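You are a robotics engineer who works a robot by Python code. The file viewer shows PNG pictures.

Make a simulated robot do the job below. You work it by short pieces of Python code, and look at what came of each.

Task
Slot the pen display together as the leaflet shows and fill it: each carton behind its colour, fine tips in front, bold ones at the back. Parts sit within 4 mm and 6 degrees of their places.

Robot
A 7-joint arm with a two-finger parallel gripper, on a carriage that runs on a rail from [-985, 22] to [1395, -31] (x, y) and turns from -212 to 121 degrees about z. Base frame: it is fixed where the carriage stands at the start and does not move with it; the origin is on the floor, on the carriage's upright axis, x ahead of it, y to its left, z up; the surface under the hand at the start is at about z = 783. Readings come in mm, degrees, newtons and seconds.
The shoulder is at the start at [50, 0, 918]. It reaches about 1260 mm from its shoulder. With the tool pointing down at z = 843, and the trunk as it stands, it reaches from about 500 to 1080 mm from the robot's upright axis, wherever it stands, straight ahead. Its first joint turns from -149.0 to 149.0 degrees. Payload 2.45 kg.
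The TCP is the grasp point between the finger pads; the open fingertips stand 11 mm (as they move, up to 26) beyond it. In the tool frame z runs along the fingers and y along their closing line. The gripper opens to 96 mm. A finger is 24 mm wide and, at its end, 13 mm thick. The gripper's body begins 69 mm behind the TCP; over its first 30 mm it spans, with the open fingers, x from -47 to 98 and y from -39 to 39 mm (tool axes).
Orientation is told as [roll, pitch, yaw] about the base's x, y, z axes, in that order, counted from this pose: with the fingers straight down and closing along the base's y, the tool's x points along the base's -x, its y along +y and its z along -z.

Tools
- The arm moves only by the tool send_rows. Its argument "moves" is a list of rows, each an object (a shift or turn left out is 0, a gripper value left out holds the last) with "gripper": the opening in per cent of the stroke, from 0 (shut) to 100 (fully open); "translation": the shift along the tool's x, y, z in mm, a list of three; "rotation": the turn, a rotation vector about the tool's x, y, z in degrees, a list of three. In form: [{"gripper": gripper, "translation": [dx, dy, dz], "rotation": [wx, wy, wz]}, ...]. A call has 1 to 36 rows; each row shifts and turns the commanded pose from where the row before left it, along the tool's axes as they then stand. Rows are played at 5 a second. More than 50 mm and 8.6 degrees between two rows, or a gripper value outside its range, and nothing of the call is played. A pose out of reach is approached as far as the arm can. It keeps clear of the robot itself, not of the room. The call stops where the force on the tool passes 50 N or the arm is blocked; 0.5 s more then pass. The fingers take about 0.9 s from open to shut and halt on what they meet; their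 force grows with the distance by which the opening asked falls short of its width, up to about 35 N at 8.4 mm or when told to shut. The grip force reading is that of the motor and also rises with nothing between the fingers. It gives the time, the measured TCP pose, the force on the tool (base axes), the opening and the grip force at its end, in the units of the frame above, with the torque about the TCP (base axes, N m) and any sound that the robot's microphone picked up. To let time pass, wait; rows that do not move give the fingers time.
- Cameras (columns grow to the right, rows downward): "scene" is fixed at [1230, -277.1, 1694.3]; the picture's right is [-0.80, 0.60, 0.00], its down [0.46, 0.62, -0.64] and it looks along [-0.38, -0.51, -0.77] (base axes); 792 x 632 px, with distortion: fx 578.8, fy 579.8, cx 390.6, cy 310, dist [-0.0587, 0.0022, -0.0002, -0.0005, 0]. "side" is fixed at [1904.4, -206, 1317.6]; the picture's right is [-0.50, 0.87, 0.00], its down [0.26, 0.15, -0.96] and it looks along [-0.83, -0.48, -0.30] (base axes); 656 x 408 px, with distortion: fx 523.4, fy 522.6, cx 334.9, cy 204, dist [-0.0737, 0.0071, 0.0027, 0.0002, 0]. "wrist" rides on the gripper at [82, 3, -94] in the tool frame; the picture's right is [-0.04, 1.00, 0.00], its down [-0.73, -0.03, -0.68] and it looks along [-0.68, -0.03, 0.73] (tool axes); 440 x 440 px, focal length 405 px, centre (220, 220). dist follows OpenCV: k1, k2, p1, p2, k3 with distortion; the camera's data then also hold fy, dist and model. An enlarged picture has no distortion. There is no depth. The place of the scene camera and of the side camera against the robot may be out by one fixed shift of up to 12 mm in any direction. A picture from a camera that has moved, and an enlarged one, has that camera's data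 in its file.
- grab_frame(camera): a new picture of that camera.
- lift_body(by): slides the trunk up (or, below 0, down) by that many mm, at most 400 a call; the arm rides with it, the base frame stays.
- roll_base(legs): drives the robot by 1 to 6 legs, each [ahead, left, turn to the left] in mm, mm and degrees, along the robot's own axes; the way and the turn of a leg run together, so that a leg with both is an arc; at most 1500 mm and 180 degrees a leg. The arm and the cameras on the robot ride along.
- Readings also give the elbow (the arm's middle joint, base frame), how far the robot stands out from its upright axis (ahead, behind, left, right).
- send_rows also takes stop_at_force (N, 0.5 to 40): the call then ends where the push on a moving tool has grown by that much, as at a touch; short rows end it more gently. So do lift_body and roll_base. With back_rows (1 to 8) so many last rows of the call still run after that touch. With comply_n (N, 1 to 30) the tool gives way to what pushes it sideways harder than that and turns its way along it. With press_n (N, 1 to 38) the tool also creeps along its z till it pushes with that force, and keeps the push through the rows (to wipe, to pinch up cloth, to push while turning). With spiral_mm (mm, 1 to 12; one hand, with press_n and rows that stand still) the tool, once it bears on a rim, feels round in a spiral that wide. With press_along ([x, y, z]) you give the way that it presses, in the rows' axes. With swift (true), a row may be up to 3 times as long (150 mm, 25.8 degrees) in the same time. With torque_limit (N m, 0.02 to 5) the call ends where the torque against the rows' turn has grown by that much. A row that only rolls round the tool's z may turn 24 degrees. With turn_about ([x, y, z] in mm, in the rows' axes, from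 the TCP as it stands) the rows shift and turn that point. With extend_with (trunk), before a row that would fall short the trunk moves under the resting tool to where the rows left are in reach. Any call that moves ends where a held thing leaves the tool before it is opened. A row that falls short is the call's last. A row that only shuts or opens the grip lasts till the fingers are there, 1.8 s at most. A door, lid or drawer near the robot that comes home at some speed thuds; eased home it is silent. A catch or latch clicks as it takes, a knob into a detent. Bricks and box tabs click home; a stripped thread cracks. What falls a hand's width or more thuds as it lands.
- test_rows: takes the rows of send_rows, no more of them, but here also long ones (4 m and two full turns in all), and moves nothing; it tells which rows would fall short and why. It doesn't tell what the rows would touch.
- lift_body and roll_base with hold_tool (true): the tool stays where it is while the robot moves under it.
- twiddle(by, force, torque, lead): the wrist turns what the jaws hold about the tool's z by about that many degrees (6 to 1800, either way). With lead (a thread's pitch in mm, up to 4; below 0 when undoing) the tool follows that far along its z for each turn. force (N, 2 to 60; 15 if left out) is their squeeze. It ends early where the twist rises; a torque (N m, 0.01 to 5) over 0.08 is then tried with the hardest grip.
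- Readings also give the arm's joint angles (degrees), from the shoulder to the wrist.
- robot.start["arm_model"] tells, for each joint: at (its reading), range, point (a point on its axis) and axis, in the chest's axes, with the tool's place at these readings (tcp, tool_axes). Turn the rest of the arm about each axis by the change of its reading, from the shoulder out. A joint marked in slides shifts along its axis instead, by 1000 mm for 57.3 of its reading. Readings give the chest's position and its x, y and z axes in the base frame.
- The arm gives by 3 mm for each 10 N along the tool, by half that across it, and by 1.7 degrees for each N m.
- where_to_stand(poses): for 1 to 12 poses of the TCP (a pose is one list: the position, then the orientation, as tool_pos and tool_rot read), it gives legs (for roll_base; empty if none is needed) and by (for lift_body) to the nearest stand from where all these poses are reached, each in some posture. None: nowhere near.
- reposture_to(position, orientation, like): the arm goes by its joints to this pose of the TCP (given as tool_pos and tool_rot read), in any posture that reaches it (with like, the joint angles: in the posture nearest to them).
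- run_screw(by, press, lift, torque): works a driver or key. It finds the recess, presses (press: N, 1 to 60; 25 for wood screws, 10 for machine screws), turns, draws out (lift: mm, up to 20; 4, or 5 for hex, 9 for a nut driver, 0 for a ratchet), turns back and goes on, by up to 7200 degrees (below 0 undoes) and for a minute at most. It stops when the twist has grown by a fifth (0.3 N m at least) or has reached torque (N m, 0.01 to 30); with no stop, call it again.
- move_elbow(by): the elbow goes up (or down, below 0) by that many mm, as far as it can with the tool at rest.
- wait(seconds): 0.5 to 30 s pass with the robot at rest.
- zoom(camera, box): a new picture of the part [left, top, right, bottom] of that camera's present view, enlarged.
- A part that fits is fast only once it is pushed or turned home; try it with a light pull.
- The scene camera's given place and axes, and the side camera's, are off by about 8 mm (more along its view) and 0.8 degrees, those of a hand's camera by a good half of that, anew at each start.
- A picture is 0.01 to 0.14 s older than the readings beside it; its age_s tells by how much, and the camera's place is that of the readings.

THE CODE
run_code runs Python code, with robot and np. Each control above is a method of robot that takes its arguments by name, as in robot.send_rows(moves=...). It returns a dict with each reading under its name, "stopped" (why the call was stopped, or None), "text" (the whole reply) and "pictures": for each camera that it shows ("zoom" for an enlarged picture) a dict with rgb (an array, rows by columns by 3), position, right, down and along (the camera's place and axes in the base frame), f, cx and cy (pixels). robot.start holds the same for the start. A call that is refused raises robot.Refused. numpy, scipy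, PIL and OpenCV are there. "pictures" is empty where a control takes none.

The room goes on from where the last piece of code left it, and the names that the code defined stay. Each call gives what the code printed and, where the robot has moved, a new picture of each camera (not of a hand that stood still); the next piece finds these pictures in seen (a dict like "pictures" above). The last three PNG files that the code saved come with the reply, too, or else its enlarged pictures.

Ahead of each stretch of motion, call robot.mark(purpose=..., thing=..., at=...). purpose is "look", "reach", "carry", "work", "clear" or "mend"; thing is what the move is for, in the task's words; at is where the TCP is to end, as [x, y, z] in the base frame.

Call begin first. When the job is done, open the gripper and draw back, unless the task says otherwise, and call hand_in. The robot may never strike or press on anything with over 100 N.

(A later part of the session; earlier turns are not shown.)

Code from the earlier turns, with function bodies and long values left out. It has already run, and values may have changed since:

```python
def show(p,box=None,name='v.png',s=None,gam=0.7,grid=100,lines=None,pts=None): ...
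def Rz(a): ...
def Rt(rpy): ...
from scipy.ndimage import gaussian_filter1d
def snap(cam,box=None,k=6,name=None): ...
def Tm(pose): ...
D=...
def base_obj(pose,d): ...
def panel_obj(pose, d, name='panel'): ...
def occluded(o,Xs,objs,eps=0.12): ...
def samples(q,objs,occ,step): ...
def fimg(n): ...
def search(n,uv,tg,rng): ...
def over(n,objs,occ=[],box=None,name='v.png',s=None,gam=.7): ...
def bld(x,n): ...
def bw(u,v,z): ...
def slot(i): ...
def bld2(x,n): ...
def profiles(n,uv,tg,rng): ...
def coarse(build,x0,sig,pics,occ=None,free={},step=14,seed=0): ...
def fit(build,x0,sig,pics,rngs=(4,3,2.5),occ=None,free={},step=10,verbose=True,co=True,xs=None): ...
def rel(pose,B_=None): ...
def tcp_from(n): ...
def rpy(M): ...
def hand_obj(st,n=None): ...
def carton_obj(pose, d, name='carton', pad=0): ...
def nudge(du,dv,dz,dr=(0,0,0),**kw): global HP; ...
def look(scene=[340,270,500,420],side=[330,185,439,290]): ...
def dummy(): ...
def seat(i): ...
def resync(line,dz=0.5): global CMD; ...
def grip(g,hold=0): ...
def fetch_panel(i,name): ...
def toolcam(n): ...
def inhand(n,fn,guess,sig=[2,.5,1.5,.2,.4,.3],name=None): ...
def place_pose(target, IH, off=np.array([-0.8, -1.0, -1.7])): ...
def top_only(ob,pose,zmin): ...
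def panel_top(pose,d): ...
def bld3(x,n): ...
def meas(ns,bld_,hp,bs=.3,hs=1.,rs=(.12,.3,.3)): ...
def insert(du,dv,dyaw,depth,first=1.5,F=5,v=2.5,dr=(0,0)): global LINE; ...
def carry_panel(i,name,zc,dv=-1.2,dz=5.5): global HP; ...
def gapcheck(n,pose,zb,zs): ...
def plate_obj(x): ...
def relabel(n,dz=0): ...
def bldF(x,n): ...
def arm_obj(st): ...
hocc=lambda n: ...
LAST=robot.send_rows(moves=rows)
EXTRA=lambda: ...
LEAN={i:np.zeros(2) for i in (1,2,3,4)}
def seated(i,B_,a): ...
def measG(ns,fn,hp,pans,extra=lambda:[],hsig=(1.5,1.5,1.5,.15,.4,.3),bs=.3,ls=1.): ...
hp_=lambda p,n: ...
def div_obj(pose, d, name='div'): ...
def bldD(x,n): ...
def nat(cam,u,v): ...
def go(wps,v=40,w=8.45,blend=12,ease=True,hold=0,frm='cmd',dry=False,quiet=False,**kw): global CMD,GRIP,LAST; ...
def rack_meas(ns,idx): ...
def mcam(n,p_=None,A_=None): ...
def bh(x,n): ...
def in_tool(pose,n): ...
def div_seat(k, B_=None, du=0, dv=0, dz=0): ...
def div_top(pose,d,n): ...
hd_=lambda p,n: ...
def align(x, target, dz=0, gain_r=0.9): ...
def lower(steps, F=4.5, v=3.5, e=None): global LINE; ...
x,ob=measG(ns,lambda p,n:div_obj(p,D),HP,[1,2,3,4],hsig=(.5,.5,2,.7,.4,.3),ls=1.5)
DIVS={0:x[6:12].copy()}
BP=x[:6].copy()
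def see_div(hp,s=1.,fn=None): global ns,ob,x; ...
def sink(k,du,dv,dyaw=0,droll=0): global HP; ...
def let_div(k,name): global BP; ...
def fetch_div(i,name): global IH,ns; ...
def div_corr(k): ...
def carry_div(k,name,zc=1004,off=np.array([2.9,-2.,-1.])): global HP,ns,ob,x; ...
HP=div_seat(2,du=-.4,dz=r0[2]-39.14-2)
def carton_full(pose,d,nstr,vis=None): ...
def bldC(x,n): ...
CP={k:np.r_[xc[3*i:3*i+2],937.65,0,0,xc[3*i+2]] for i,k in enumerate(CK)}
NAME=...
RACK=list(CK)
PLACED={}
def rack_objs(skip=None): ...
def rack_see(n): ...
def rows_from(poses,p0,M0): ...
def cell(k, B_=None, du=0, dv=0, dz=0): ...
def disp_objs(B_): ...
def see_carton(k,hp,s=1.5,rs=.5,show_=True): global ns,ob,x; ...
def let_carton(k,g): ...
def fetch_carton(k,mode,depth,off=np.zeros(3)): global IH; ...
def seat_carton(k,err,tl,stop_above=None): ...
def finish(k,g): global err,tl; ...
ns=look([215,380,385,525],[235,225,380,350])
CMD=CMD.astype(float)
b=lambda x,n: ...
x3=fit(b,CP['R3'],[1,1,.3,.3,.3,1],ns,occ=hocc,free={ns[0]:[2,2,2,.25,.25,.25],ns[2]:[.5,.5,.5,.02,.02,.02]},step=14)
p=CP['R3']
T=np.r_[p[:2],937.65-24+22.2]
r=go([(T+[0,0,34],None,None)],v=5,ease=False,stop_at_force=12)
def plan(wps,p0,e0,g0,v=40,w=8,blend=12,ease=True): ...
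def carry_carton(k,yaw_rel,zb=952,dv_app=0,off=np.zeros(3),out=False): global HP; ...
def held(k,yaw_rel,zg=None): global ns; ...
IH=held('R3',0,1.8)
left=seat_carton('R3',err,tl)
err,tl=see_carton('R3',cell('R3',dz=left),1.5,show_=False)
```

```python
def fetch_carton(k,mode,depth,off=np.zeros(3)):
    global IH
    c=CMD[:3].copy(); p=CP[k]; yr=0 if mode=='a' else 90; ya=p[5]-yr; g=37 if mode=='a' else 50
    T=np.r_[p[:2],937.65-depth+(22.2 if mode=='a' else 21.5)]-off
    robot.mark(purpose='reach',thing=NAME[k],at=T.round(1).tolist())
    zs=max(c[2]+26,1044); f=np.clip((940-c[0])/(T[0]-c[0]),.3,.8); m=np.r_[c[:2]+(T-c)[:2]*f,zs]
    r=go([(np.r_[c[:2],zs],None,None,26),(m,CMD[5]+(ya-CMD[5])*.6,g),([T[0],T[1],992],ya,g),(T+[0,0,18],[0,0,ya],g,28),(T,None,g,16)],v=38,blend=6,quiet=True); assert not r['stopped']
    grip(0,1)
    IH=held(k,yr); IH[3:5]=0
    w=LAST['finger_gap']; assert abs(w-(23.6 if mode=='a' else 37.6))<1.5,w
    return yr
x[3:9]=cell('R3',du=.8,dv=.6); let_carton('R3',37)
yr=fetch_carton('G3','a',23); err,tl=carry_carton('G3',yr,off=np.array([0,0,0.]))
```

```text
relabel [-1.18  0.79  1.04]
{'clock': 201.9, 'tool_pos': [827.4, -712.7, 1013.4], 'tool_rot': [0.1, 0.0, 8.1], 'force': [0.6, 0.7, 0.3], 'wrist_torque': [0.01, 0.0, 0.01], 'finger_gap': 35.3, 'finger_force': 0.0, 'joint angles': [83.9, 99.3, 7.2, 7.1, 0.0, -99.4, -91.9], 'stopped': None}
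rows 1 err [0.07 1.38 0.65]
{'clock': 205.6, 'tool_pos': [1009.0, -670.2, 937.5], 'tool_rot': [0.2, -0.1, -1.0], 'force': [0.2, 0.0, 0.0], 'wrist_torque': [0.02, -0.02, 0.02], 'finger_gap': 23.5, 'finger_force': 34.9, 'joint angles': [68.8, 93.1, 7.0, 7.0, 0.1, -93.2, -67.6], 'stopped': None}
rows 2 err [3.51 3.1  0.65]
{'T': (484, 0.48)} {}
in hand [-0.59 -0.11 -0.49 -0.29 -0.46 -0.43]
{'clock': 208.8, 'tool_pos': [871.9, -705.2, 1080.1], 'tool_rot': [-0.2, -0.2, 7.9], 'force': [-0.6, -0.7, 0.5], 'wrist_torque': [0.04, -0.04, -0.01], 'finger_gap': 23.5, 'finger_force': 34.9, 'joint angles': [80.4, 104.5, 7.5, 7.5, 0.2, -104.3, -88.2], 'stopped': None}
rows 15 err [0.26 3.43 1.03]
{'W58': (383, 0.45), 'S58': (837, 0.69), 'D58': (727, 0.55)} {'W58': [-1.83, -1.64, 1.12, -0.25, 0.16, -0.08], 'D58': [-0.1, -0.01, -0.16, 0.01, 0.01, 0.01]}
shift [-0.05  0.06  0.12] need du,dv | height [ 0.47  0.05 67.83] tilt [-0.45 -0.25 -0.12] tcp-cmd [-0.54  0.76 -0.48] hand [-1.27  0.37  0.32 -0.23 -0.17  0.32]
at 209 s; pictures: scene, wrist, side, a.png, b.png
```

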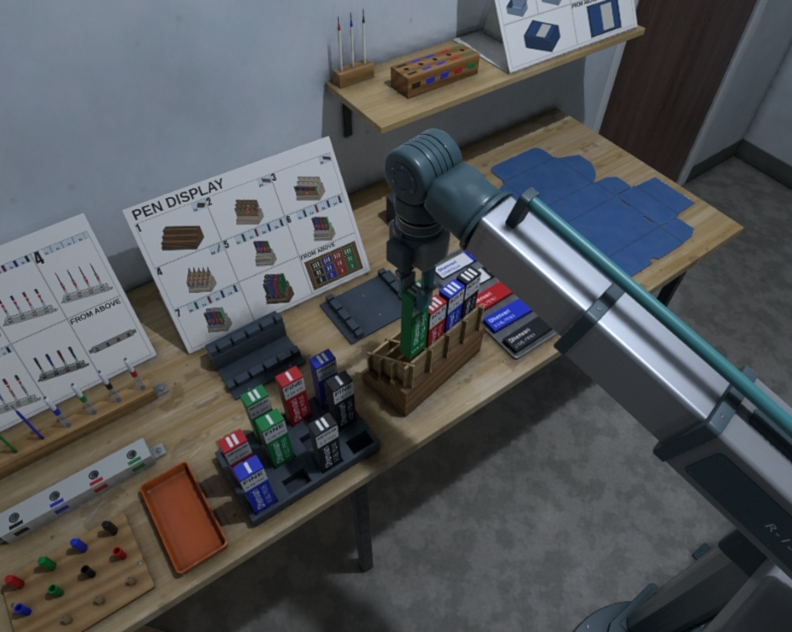

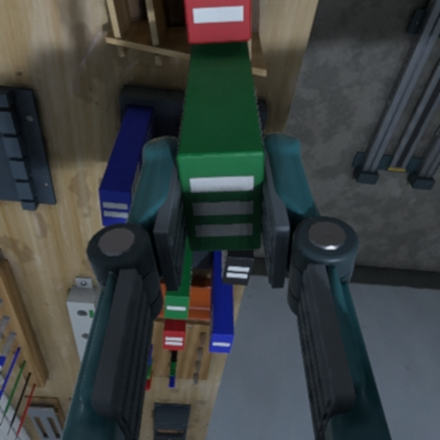

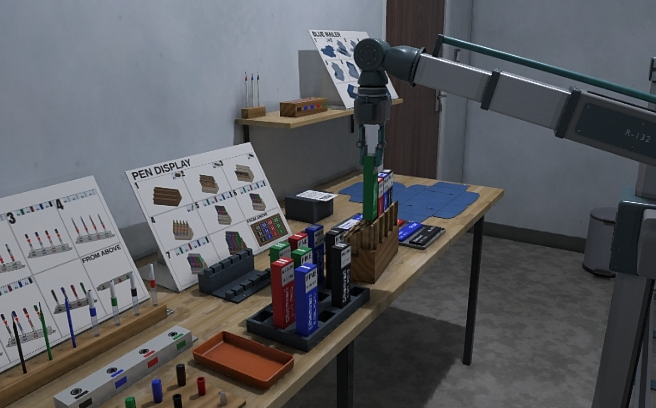

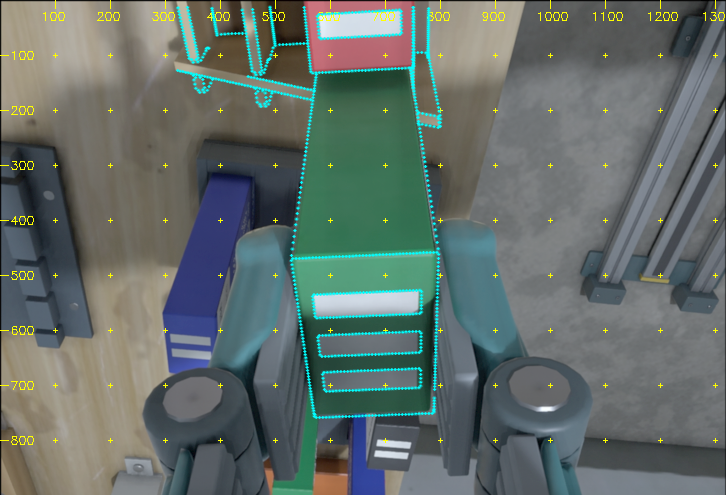

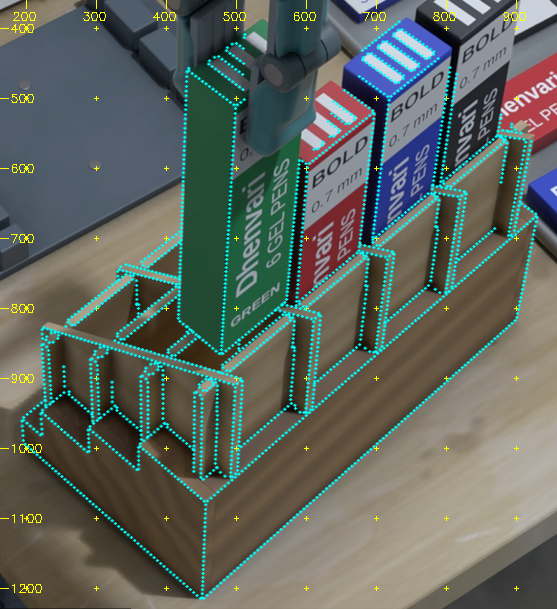

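```python
finish('G3',37)
yr=fetch_carton('K2','b',22)
snap('scene',[350,255,500,420],6,'SD'); snap('side',[340,160,449,290],6,'DD')
def refit_display(pics):
    global BP,DIVS
    dk_=list(DIVS); pk=list(PLACED)
    def b(x,n):
        B_=np.r_[x[0],x[1],x[2],0,0,x[3]]; o=[base_obj(B_,D)]+[panel_obj(seated(i,B_,x[2+2*i:4+2*i]),D) for i in (1,2,3,4)]; j=12
        for k in dk_: p=div_seat(k,B_,x[j],x[j+1],x[j+2]); p[5]+=x[j+3]; o.append(div_obj(p,D)); j+=4
        for k in pk: p=cell(k,B_,x[j],x[j+1],x[j+2]); p[5]+=x[j+3]; o.append(carton_full(p,D,int(k[1]))); j+=4
        return o
    x0=np.r_[BP[[0,1,2,5]],np.zeros(8),np.zeros(4*len(dk_)),np.zeros(4*len(pk))]
    sg=np.r_[.4,.4,.15,.15,np.tile([.4,.5],4),np.tile([.4,.4,.4,.4],len(dk_)),np.tile([.8,.8,.6,1.],len(pk))]
    x=fit(b,x0,sg,pics,occ=lambda n:hocc(n)+rack_objs(),free={n:([1.8,1.8,1.8,.25,.25,.25] if n[0]=='W' else [.5,.5,.5,.02,.02,.02]) for n in pics if n[0]!='S'},co=False,rngs=(5,4,3,2.5),step=12)
    BP=np.r_[x[0],x[1],x[2],0,0,x[3]]; j=12
    for i in (1,2,3,4): LEAN[i]=x[2+2*i:4+2*i].copy()
    print('base',BP,'panels',x[4:12])
    for k in dk_: p=div_seat(k,BP,*x[j:j+3]); p[5]+=x[j+3]; DIVS[k]=p; print('div',k,x[j:j+4]); j+=4
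    for k in pk: p=cell(k,BP,*x[j:j+3]); p[5]+=x[j+3]; PLACED[k]=p; print(k,x[j:j+4]); j+=4
    return b(x,'')
show('SD',name='b.png',s=.8)
```

```text
{'clock': 212.4, 'tool_pos': [874.9, -707.6, 1011.9], 'tool_rot': [0.2, -0.2, 8.5], 'force': [-0.1, 1.5, 1.8], 'wrist_torque': [0.14, 0.1, 0.02], 'finger_gap': 23.5, 'finger_force': 34.8, 'joint angles': [80.1, 99.1, 7.2, 7.2, 0.1, -99.3, -88.5], 'stopped': None}
rows 15 err [2.75 1.27 3.16]
went down 68.2
left -0.4
{'W59': (529, 0.58), 'S59': (612, 0.64), 'D59': (611, 0.62)} {'W59': [-2.42, -1.01, 1.34, -0.08, 0.19, -0.07], 'D59': [-0.05, 0.26, 0.58, 0.02, 0.01, 0.01]}
shift [0.01 0.03 0.07] need du,dv | height [-1.24  1.81  0.44] tilt [-0.12 -0.03  0.29] tcp-cmd [ 2.05 -1.33  1.95] hand [-1.7   0.44  0.83 -0.2   0.01  0.19]
relabel [ 2.05 -1.33  1.95]
{'clock': 213.2, 'tool_pos': [874.6, -706.8, 1010.9], 'tool_rot': [0.1, -0.2, 8.5], 'force': [-0.3, -1.2, 0.8], 'wrist_torque': [0.07, -0.01, -0.01], 'finger_gap': 35.5, 'finger_force': 0.2, 'joint angles': [80.1, 99.1, 7.2, 7.2, 0.1, -99.1, -88.5], 'stopped': None}
rows 1 err [0.4  3.4  0.71]
{'clock': 218.0, 'tool_pos': [1069.3, -672.4, 936.4], 'tool_rot': [-0.1, -0.2, -90.9], 'force': [-0.5, 0.1, 0.0], 'wrist_torque': [0.02, 0.01, 0.03], 'finger_gap': 37.6, 'finger_force': 32.8, 'joint angles': [64.3, 92.9, 7.7, 7.7, -0.1, -92.9, 26.8], 'stopped': None}
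rows 2 err [ 2.47  2.24 -0.75]
{'T': (414, 0.31)} {}
in hand [ 2.66 -0.26 -1.05 -0.08 -0.35 89.83]
at 218 s; pictures: scene, wrist, side, _d.png, b.png
```

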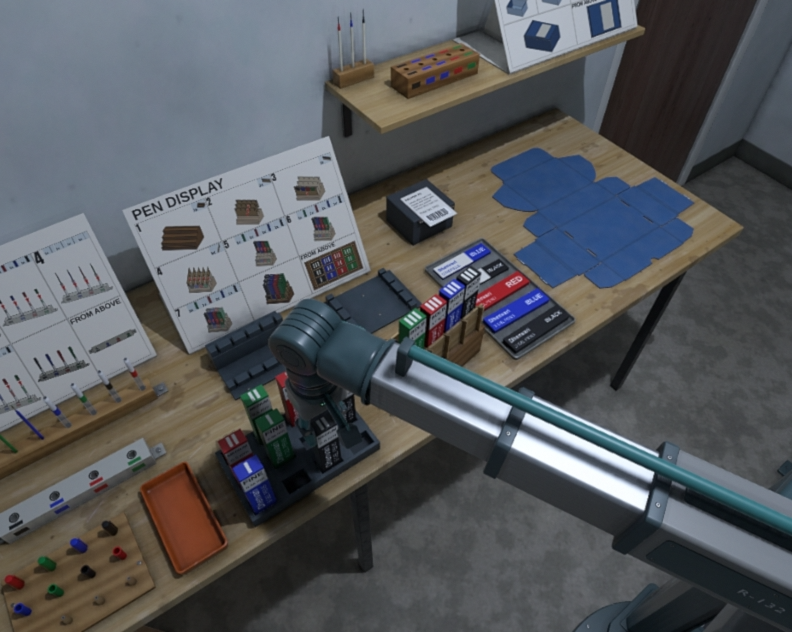

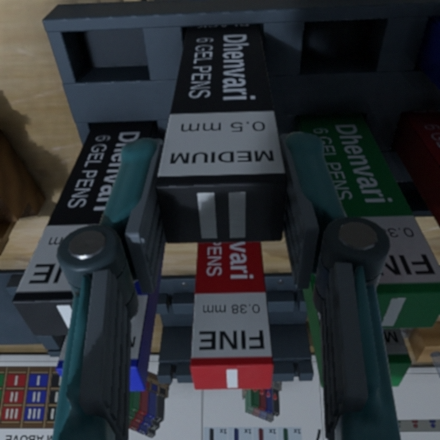

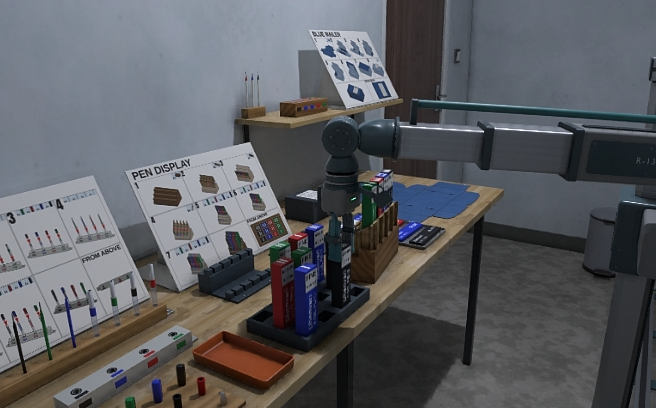

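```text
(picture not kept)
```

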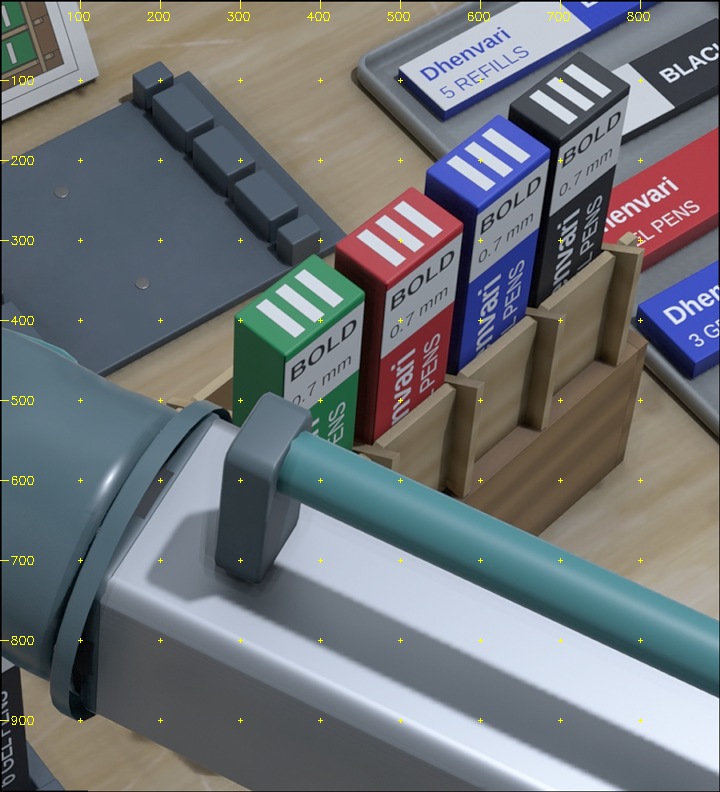

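```python
ob=refit_display(['SD','DD'])
def see_carton(k,hp,s=1.5,rs=.4,show_=True):
    global ns,x,ob,SHEAR
    ns=look([330,215,520,420],[320,150,429,290]); B0=BP.copy(); nv=Rz(BP[5])[:,1]; pk=list(PLACED)
    def b(x,n):
        B_=B0+np.r_[x[0],x[1],0,0,0,x[2]]; dM=Rz(x[2]); mv=lambda p,dv=0:np.r_[dM@(p[:3]-B0[:3])+B_[:3]+nv*dv,p[3],p[4],p[5]+x[2]]
        o=[base_obj(B_,D)]+[panel_obj(seated(i,B_,LEAN[i]+[0,x[9]]),D) for i in (1,2,3,4)]+[div_obj(mv(p,-np.radians(x[9])*45),D) for p in DIVS.values()]
        return o+[carton_full(mv(PLACED[q])+np.r_[x[10+2*j:12+2*j],0,0,0,0],D,int(q[1])) for j,q in enumerate(pk)]+[carton_full(x[3:9],D,int(k[1]))]
    x=fit(b,np.r_[0,0,0,hp,0,np.zeros(2*len(pk))],[.2,.2,.06,s,s,s,rs,rs,.5,.4]+[.35]*(2*len(pk)),ns,occ=lambda n:hocc(n)+rack_objs(),free={n:([1.8,1.8,1.8,.25,.25,.25] if n[0]=='W' else [.5,.5,.5,.02,.02,.02]) for n in ns if n[0]!='S'},step=14)
    ob=b(x,''); B1=B0+np.r_[x[0],x[1],0,0,0,x[2]]; t,M=Tm(x[3:9]); bot=t-M[:,2]*D['cH']
    for i in LEAN: LEAN[i]=LEAN[i]+[0,x[9]]
    for q in DIVS: DIVS[q][:3]-=nv*np.radians(x[9])*45
    for j,q in enumerate(pk): PLACED[q][:2]+=x[10+2*j:12+2*j]
    tgt=rel(cell(k)); r_=rel(np.r_[bot,x[6:9]],B1); err=np.r_[tgt[:2]-r_[:2],r_[2]-(tgt[2]-D['cH'])]
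    t_,M_=tcp_from(ns[0]); print('shift',x[:3],'lean',np.array([LEAN[i][1] for i in LEAN]),'need du,dv | height',err,'tilt',r_[3:],'tcp-cmd',t_-CMD[:3],'hand',in_tool(x[3:9],ns[0]))
    if show_:
        over(ns[0],ob,hocc(ns[0]),name='a.png',box=[0,0,1320,900],s=.55,gam=.6); over(ns[1],ob,hocc(ns[1])+rack_objs(),name='b.png',s=.7)
    else: dummy()
    return err,r_[3:]
def carry_front(k,over_top,off=np.zeros(3)):
    global HP
    RACK.remove(k); HP=cell(k,dz=68,dv=-1); ya=HP[5]-90; c=CMD[:3].copy(); nu,nv=Rz(BP[5])[:,0],Rz(BP[5])[:,1]
    T=HP[:3]-Rz(ya)@IH[:3]-off; up=D['cH']-IH[2]; zt=(cell(k)[2]+14 if over_top else 953)+up; z1=949+up; dva=-16 if over_top else -26
    robot.mark(purpose='carry',thing=NAME[k],at=(T-[0,0,67]).round(1).tolist())
    A=np.r_[(T+nv*dva)[:2],zt]; u0=(T-BP[:3])@nu; V=np.r_[(T+nv*(dva-4)+nu*(135-u0))[:2],zt+2]; dirn=(V-c)[:2]/np.linalg.norm((V-c)[:2])
    wps=[(c+[0,0,30],None,None,11),(np.r_[c[:2],z1],None,None,30),(np.r_[c[:2]+dirn*22,z1+12],None,None,28),(V,ya,None,36),(A,ya,None,32),
         (np.r_[(T+nv*dva*.25)[:2],T[2]+(zt-T[2])*.5],ya,None,24),(T,[CMD[3],CMD[4],ya],None,18)]
    r=go(wps,v=36,blend=5,hold=1); assert not r['stopped']
    return see_carton(k,HP)
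err,tl=carry_front('K2',False,off=np.array([.5,-1.5,0]))
```

```text
{'SD': (248, 0.36), 'DD': (601, 0.36)} {'DD': [0.18, 0.0, 0.47, 0.01, 0.01, -0.0]}
base [ 801.96 -692.6   784.46    0.      0.      8.51] panels [-0.02  0.16 -0.04  0.21  0.22  0.98 -0.15  0.5 ]
div 0 [ 0.13 -0.3  -0.15 -0.15]
div -2 [ 0.02 -0.32 -0.15 -0.02]
div -1 [ 0.16 -0.39 -0.18 -0.12]
div 1 [ 0.12 -0.34 -0.05 -0.18]
div 2 [ 0.14 -0.54  0.05 -0.17]
K3 [-0.15 -0.68  0.28 -0.16]
B3 [-1.19 -0.18  0.38  0.19]
R3 [ 0.78  1.24  0.85 -0.5 ]
G3 [ 0.38 -1.75  0.31  0.1 ]
{'clock': 222.9, 'tool_pos': [742.7, -750.3, 1060.4], 'tool_rot': [0.1, -0.2, -81.7], 'force': [0.3, -0.5, -0.5], 'wrist_torque': [-0.01, -0.01, -0.03], 'finger_gap': 37.6, 'finger_force': 33.1, 'joint angles': [90.9, 102.4, 8.4, 8.3, 0.1, -102.1, -8.9], 'stopped': None}
rows 23 err [-1.83  4.42 -0.04]
{'W61': (495, 0.45), 'S61': (1000, 0.46), 'D61': (749, 0.47)} {'W61': [2.14, -0.5, 1.34, -0.59, 0.11, -0.1], 'D61': [-0.04, -0.07, 1.08, -0.0, 0.01, 0.02]}
shift [ 0.03 -0.21 -0.04] lean [0.2  0.25 1.02 0.54] need du,dv | height [ 0.87 -5.36 67.61] tilt [ 0.52 -0.1  -0.81] tcp-cmd [-1.27  2.5  -1.27] hand [ 2.03 -0.28 -0.19  1.02 -0.01 89.41]
at 223 s; pictures: scene, wrist, side, a.png, b.png
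```

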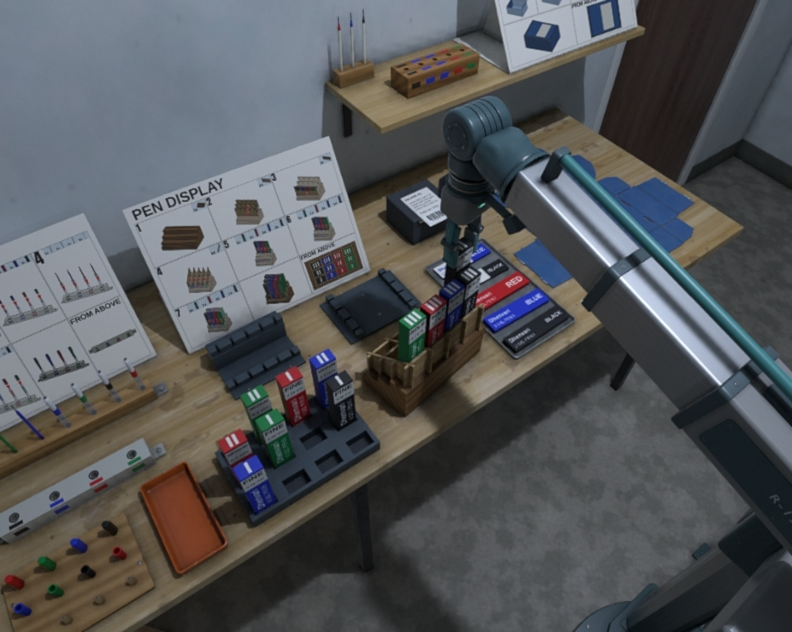

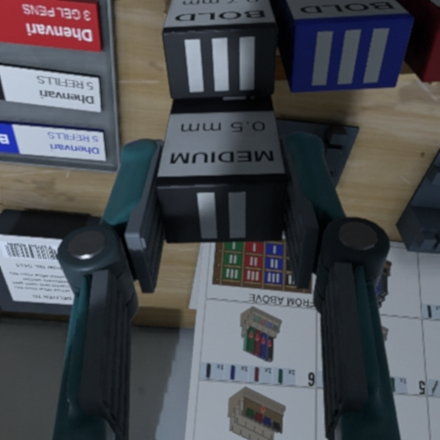

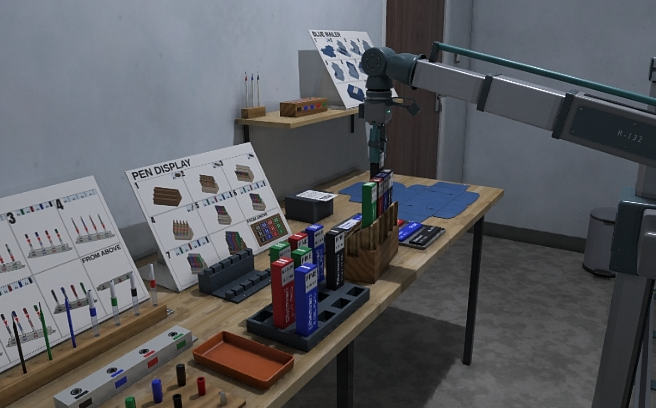

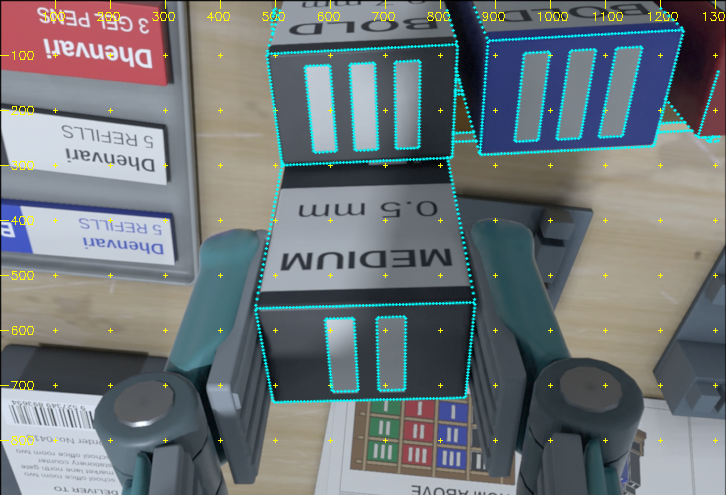

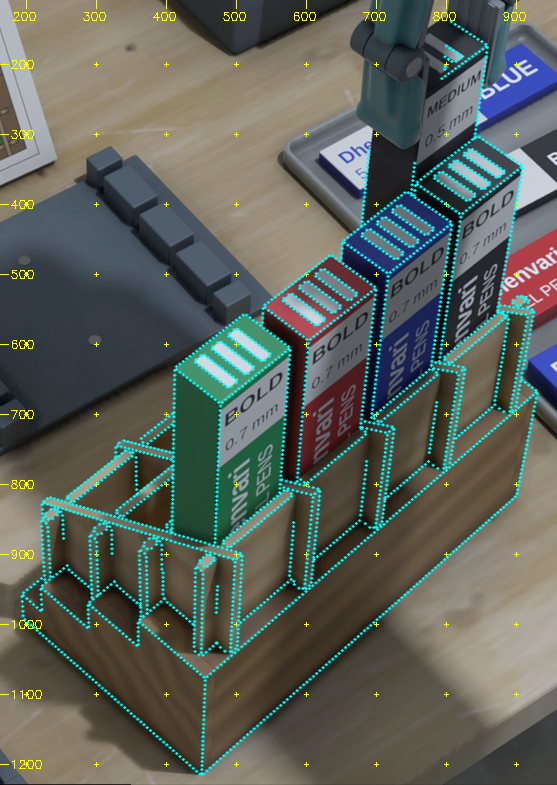

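```python
hp=x[3:9].copy(); hp[:3]+=Rz(BP[5])@[.7,-4.7,-1.5]
nudge(.7,-4.7,-1.5,dr=(0,0,.5),v=3,ease=False,hold=1); hp[3:5]=0; hp[5]+=.5
err,tl=see_carton('K2',hp,1.,show_=False); over(ns[2],ob,hocc(ns[2])+rack_objs(),name='c.png',s=1.3,gam=.5)
```

```text
{'clock': 223.6, 'tool_pos': [743.9, -755.3, 1058.5], 'tool_rot': [0.1, -0.2, -81.3], 'force': [-0.5, 0.3, -0.6], 'wrist_torque': [0.0, 0.02, -0.02], 'finger_gap': 37.6, 'finger_force': 32.8, 'joint angles': [90.8, 102.2, 8.5, 8.5, 0.1, -102.0, -9.3], 'stopped': None}
rows 3 err [-2.01  3.96 -0.44]
{'W62': (518, 0.45), 'S62': (1002, 0.45), 'D62': (755, 0.48)} {'W62': [1.68, 0.51, 2.71, -0.48, 0.16, -0.04], 'D62': [-0.03, -0.06, 1.06, -0.0, 0.01, 0.02]}
shift [ 0.02 -0.22 -0.04] lean [0.2  0.24 1.02 0.53] need du,dv | height [ 0.31 -0.51 65.96] tilt [ 0.59 -0.08 -0.47] tcp-cmd [-1.4   2.21 -1.37] hand [ 2.09 -0.24 -0.25  1.03  0.03 89.25]
at 224 s; pictures: scene, wrist, side, _d.png, c.png
```

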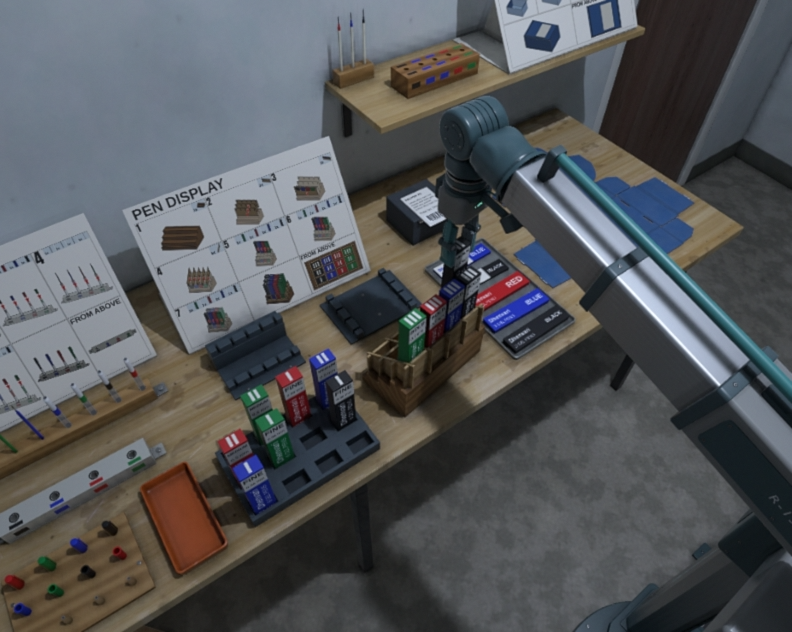

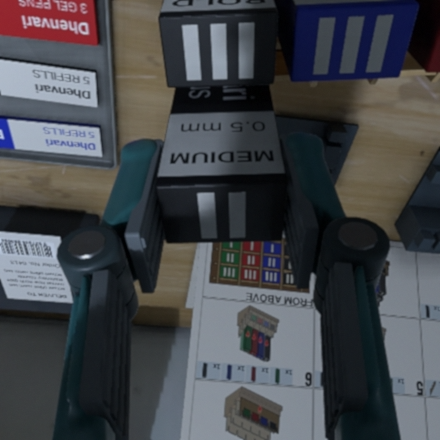

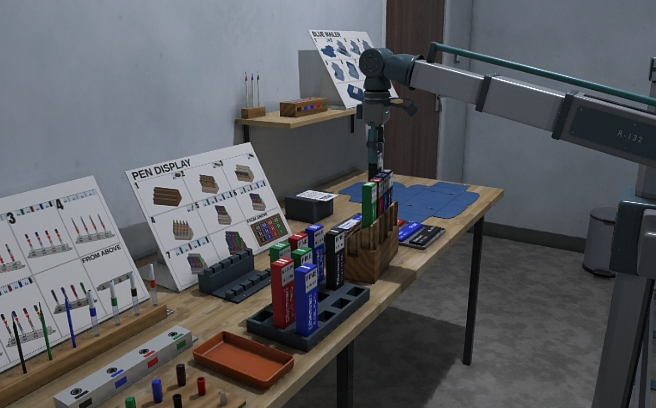

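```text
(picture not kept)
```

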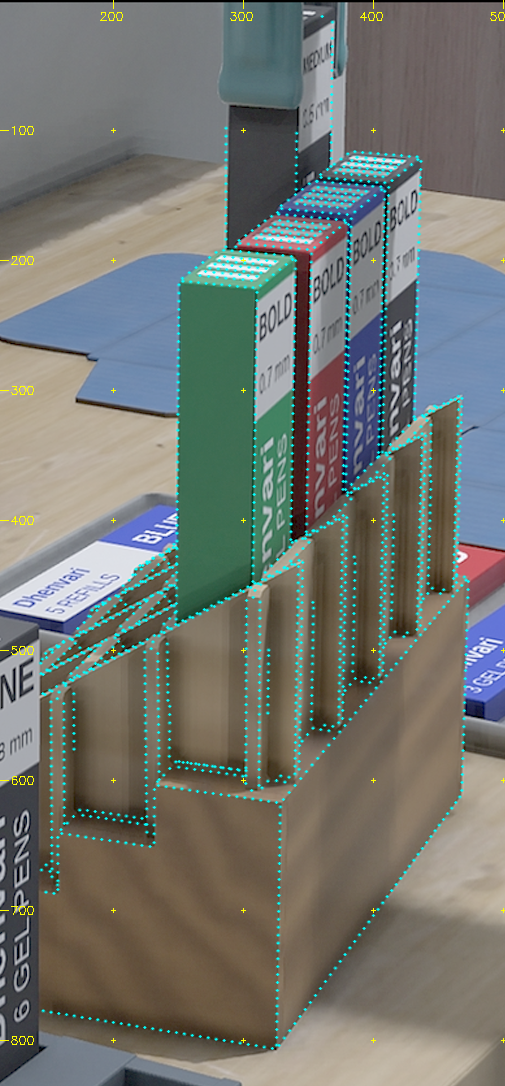

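```python
err[1]+=.7
left=seat_carton('K2',err,tl); err,tl=see_carton('K2',cell('K2',dz=left),1.,show_=False)
```

```text
{'clock': 227.4, 'tool_pos': [744.6, -754.8, 990.7], 'tool_rot': [0.1, -0.4, -80.8], 'force': [-0.3, 0.1, 0.5], 'wrist_torque': [0.01, 0.0, -0.01], 'finger_gap': 37.6, 'finger_force': 33.2, 'joint angles': [90.8, 97.1, 8.2, 8.1, 0.1, -96.8, -9.8], 'stopped': "stopped in row 15: the force on the tool changed by as much as was asked; the commanded pose now lies on the row's line, as far along as the tool got"}
rows 15 err [-1.65  4.59  0.22]
went down 67.8
left -1.8
{'W63': (465, 0.67), 'S63': (967, 0.44), 'D63': (743, 0.43)} {'W63': [1.19, 0.52, 0.79, -0.48, 0.22, -0.26], 'D63': [-0.02, -0.07, 1.12, -0.0, 0.01, 0.02]}
shift [ 0.02 -0.21 -0.05] lean [0.16 0.21 0.98 0.5 ] need du,dv | height [-0.21  1.93 -1.42] tilt [-0.07 -0.12  0.52] tcp-cmd [-1.32  2.22 -0.28] hand [ 2.63 -0.23 -0.91  0.34 -0.13 89.51]
at 227 s; pictures: scene, wrist, side, _d.png
```

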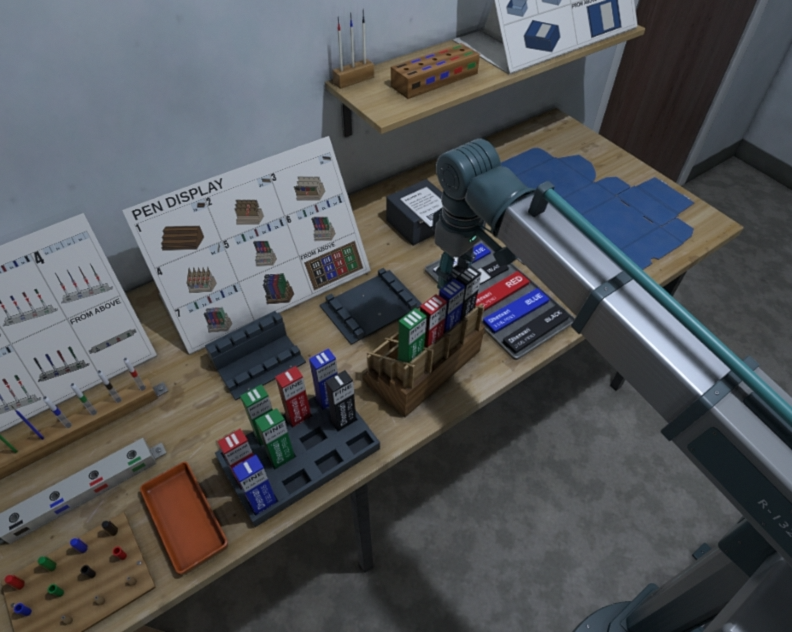

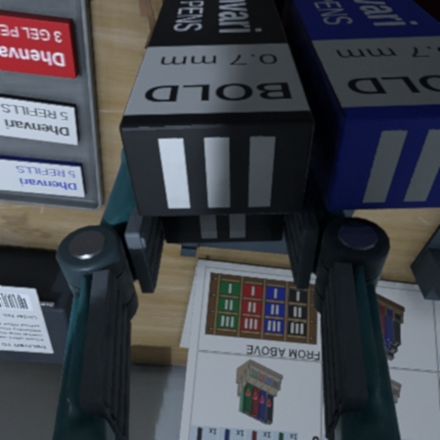

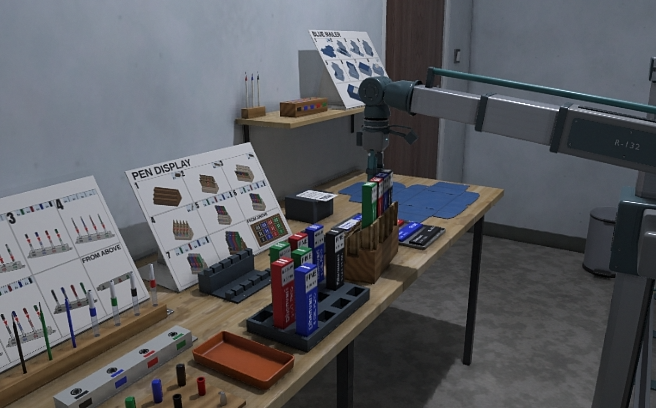

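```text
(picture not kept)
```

```python
def let_carton(k,g,dz=-.5):
    PLACED[k]=cell(k,dv=-.6); relabel(ns[0],dz)
    robot.mark(purpose='clear',thing=NAME[k],at=(CMD[:3]+[0,0,28]).round(1).tolist()); grip(g)
_see=see_carton
def see_carton(k,hp,s=1.5,rs=.12,show_=True): return _see(k,hp,s,rs,show_)
let_carton('K2',50)
yr=fetch_carton('R2','b',22,off=np.array([0,.5,0])); err,tl=carry_front('R2',False)
```

```text
relabel [-1.32  2.22 -0.28]
{'clock': 228.4, 'tool_pos': [744.5, -754.8, 990.7], 'tool_rot': [0.1, -0.4, -80.8], 'force': [0.0, -0.8, -0.2], 'wrist_torque': [-0.02, 0.04, -0.05], 'finger_gap': 48.5, 'finger_force': 0.1, 'joint angles': [90.8, 97.1, 8.2, 8.1, 0.1, -96.8, -9.8], 'stopped': None}
rows 1 err [-0.43  2.37  0.35]
{'clock': 233.8, 'tool_pos': [1192.0, -728.3, 940.3], 'tool_rot': [0.0, 0.0, -90.8], 'force': [-0.1, -0.5, 0.1], 'wrist_torque': [0.02, 0.03, -0.02], 'finger_gap': 37.4, 'finger_force': 33.2, 'joint angles': [58.4, 92.7, 10.8, 10.8, 0.1, -92.7, 32.7], 'stopped': None}
rows 2 err [3.65 1.15 3.15]
{'T': (388, 0.39)} {}
in hand [ 0.61 -0.06 -3.83  0.11  0.24 89.7 ]
{'clock': 238.8, 'tool_pos': [833.0, -743.1, 1066.4], 'tool_rot': [0.2, -0.1, -81.9], 'force': [-0.3, -0.5, -1.0], 'wrist_torque': [-0.03, -0.01, 0.01], 'finger_gap': 37.4, 'finger_force': 33.3, 'joint angles': [83.9, 102.8, 8.3, 8.3, 0.3, -102.7, -1.8], 'stopped': None}
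rows 23 err [0.8  2.14 3.18]
{'W65': (765, 0.5), 'S65': (1013, 0.5), 'D65': (781, 0.49)} {'W65': [0.44, -0.65, 3.09, -0.57, 0.05, -0.04], 'D65': [-0.2, -0.01, 1.0, 0.0, 0.02, 0.02]}
shift [ 0.09 -0.19 -0.06] lean [0.17 0.22 0.99 0.51] need du,dv | height [ 0.2  -1.14 69.76] tilt [ 0.15  0.21 -0.42] tcp-cmd [0.22 0.53 0.62] hand [-0.44 -0.02 -2.69  0.49  0.42 89.94]
at 239 s; pictures: scene, wrist, side, a.png, b.png
```

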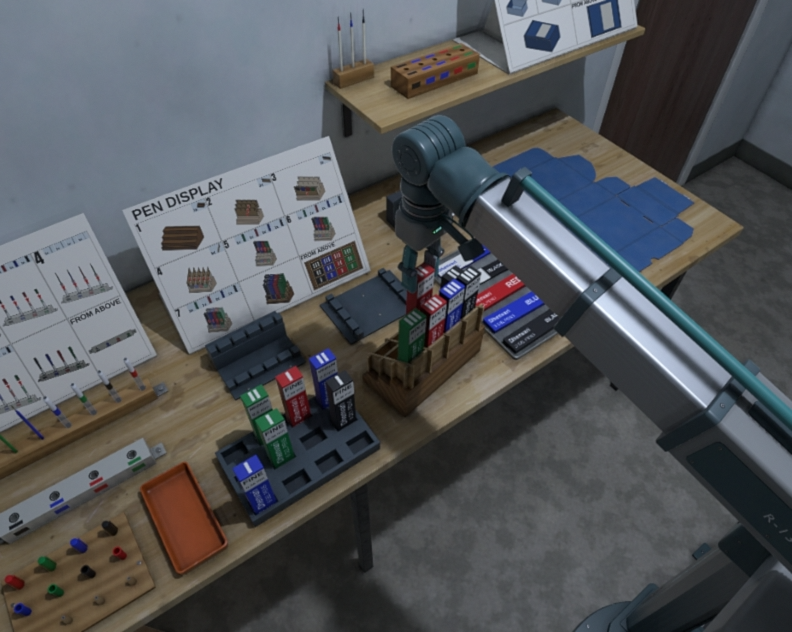

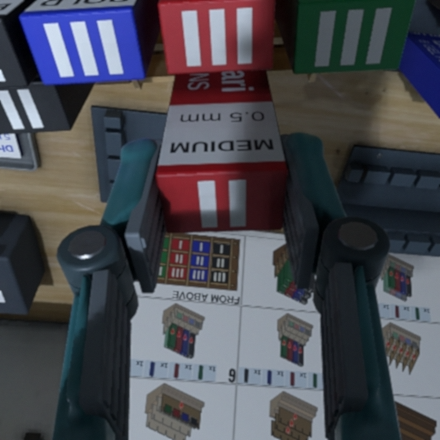

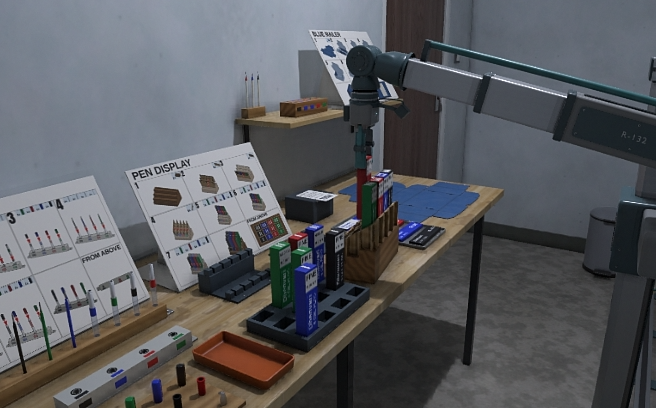

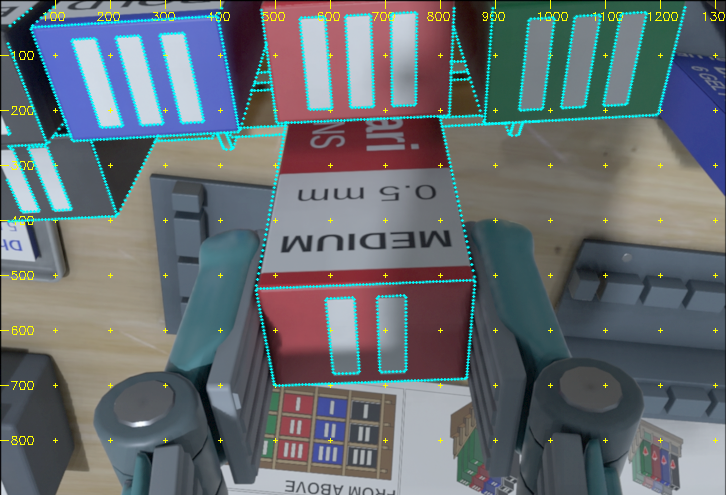

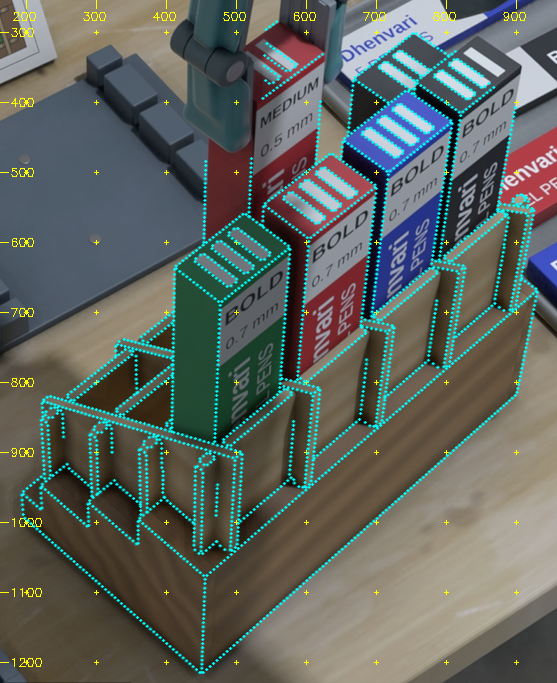

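```python
def finish(k,g):
    global err,tl
    left=seat_carton(k,err,tl); err,tl=see_carton(k,cell(k,dz=left),1.,show_=False)
    assert abs(err[2])<2 and abs(left)<2.5,err
    let_carton(k,g,-.5 if LAST['stopped'] else -1.3)
err[1]+=.6; finish('R2',50)
yr=fetch_carton('B2','b',13.5,off=np.array([0,.5,.5])); err,tl=carry_front('B2',True,off=np.array([0,.5,0]))
```

```text
{'clock': 242.8, 'tool_pos': [832.9, -744.7, 993.9], 'tool_rot': [0.1, -0.1, -81.5], 'force': [0.3, 0.4, 0.3], 'wrist_torque': [0.01, -0.02, 0.01], 'finger_gap': 37.4, 'finger_force': 33.8, 'joint angles': [83.9, 97.4, 8.0, 8.0, 0.3, -97.2, -2.3], 'stopped': "stopped in row 16: the force on the tool changed by as much as was asked; the commanded pose now lies on the row's line, as far along as the tool got"}
rows 16 err [0.36 1.39 2.94]
went down 72.5
left -2.7
{'W66': (580, 0.64), 'S66': (822, 0.59), 'D66': (722, 0.48)} {'W66': [1.25, -0.06, 2.44, -0.47, 0.18, -0.1], 'D66': [-0.17, 0.05, 0.89, 0.0, 0.01, 0.01]}
shift [ 0.07 -0.25 -0.04] lean [0.12 0.17 0.94 0.46] need du,dv | height [-0.54  0.38 -0.18] tilt [ 0.01 -0.03  0.18] tcp-cmd [ 0.24 -0.29  2.75] hand [-0.92  0.   -2.26  0.31  0.1  89.95]
Traceback (most recent call last):
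  File "code90", line 7, in <module>
    err[1]+=.6; finish('R2',50)
                ~~~~~~^^^^^^^^^
  File "code90", line 5, in finish
    assert abs(err[2])<2 and abs(left)<2.5,err
           ^^^^^^^^^^^^^^^^^^^^^^^^^^^^^^^
AssertionError: [-0.54  0.38 -0.18]
at 243 s; pictures: scene, wrist, side, _d.png
```

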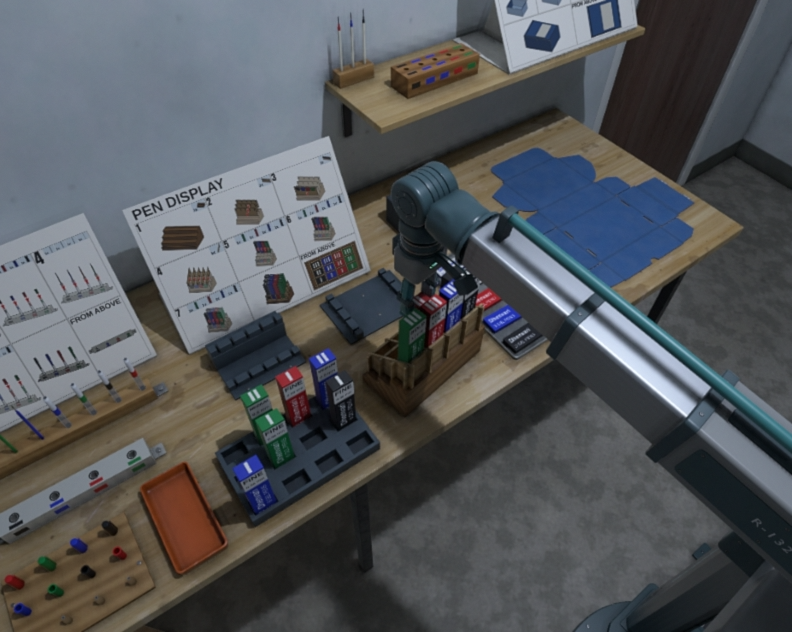

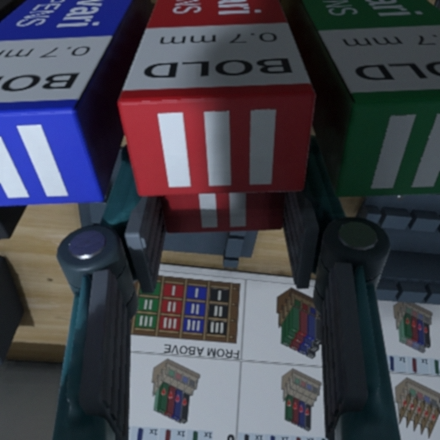

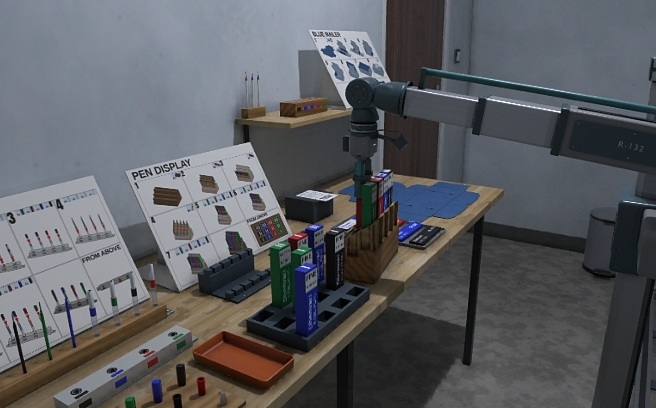

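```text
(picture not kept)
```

```python
def finish(k,g):
    global err,tl
    left=seat_carton(k,err,tl); err,tl=see_carton(k,cell(k,dz=max(left,0)),1.,show_=False)
    assert abs(err[2])<2 and left<2.5,err
    let_carton(k,g,-.5 if LAST['stopped'] else -1.3)
let_carton('R2',50)
yr=fetch_carton('B2','b',13.5,off=np.array([0,.5,.5])); err,tl=carry_front('B2',True,off=np.array([0,.5,0]))
```

```text
relabel [ 0.24 -0.29  2.75]
{'clock': 243.7, 'tool_pos': [832.9, -744.7, 993.9], 'tool_rot': [0.1, -0.1, -81.5], 'force': [0.3, -0.3, 0.3], 'wrist_torque': [-0.02, 0.04, -0.02], 'finger_gap': 48.3, 'finger_force': 0.1, 'joint angles': [83.9, 97.4, 8.0, 8.0, 0.3, -97.2, -2.3], 'stopped': None}
rows 1 err [0.12 1.67 0.92]
{'clock': 247.4, 'tool_pos': [1005.4, -774.8, 947.8], 'tool_rot': [0.1, 0.4, -91.0], 'force': [0.7, -0.3, 0.3], 'wrist_torque': [0.0, -0.01, 0.0], 'finger_gap': 37.2, 'finger_force': 33.2, 'joint angles': [71.8, 93.4, 9.8, 9.8, 0.2, -93.6, 19.4], 'stopped': None}
rows 2 err [2.36 1.91 2.65]
{'T': (373, 0.51)} {}
in hand [  0.89  -0.08 -11.73  -0.23   0.25  90.03]
{'clock': 252.0, 'tool_pos': [787.8, -751.1, 1072.0], 'tool_rot': [0.4, 0.1, -81.8], 'force': [-0.4, 0.5, -0.4], 'wrist_torque': [0.01, 0.0, 0.02], 'finger_gap': 37.2, 'finger_force': 32.7, 'joint angles': [87.4, 103.2, 8.5, 8.5, 0.3, -103.3, -5.2], 'stopped': None}
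rows 22 err [-0.85  0.88  0.89]
{'W68': (749, 0.44), 'S68': (1072, 0.54), 'D68': (767, 0.46)} {'W68': [0.99, -0.3, 1.9, -0.35, 0.05, 0.07], 'D68': [-0.14, 0.02, 0.94, 0.0, 0.01, 0.02]}
shift [ 0.07 -0.23 -0.05] lean [0.13 0.18 0.95 0.47] need du,dv | height [ 0.19  0.08 69.03] tilt [0.07 0.2  0.04] tcp-cmd [ 0.36 -0.3  -0.73] hand [-0.47 -0.06 -9.96  0.08  0.53 90.56]
at 252 s; pictures: scene, wrist, side, a.png, b.png
```

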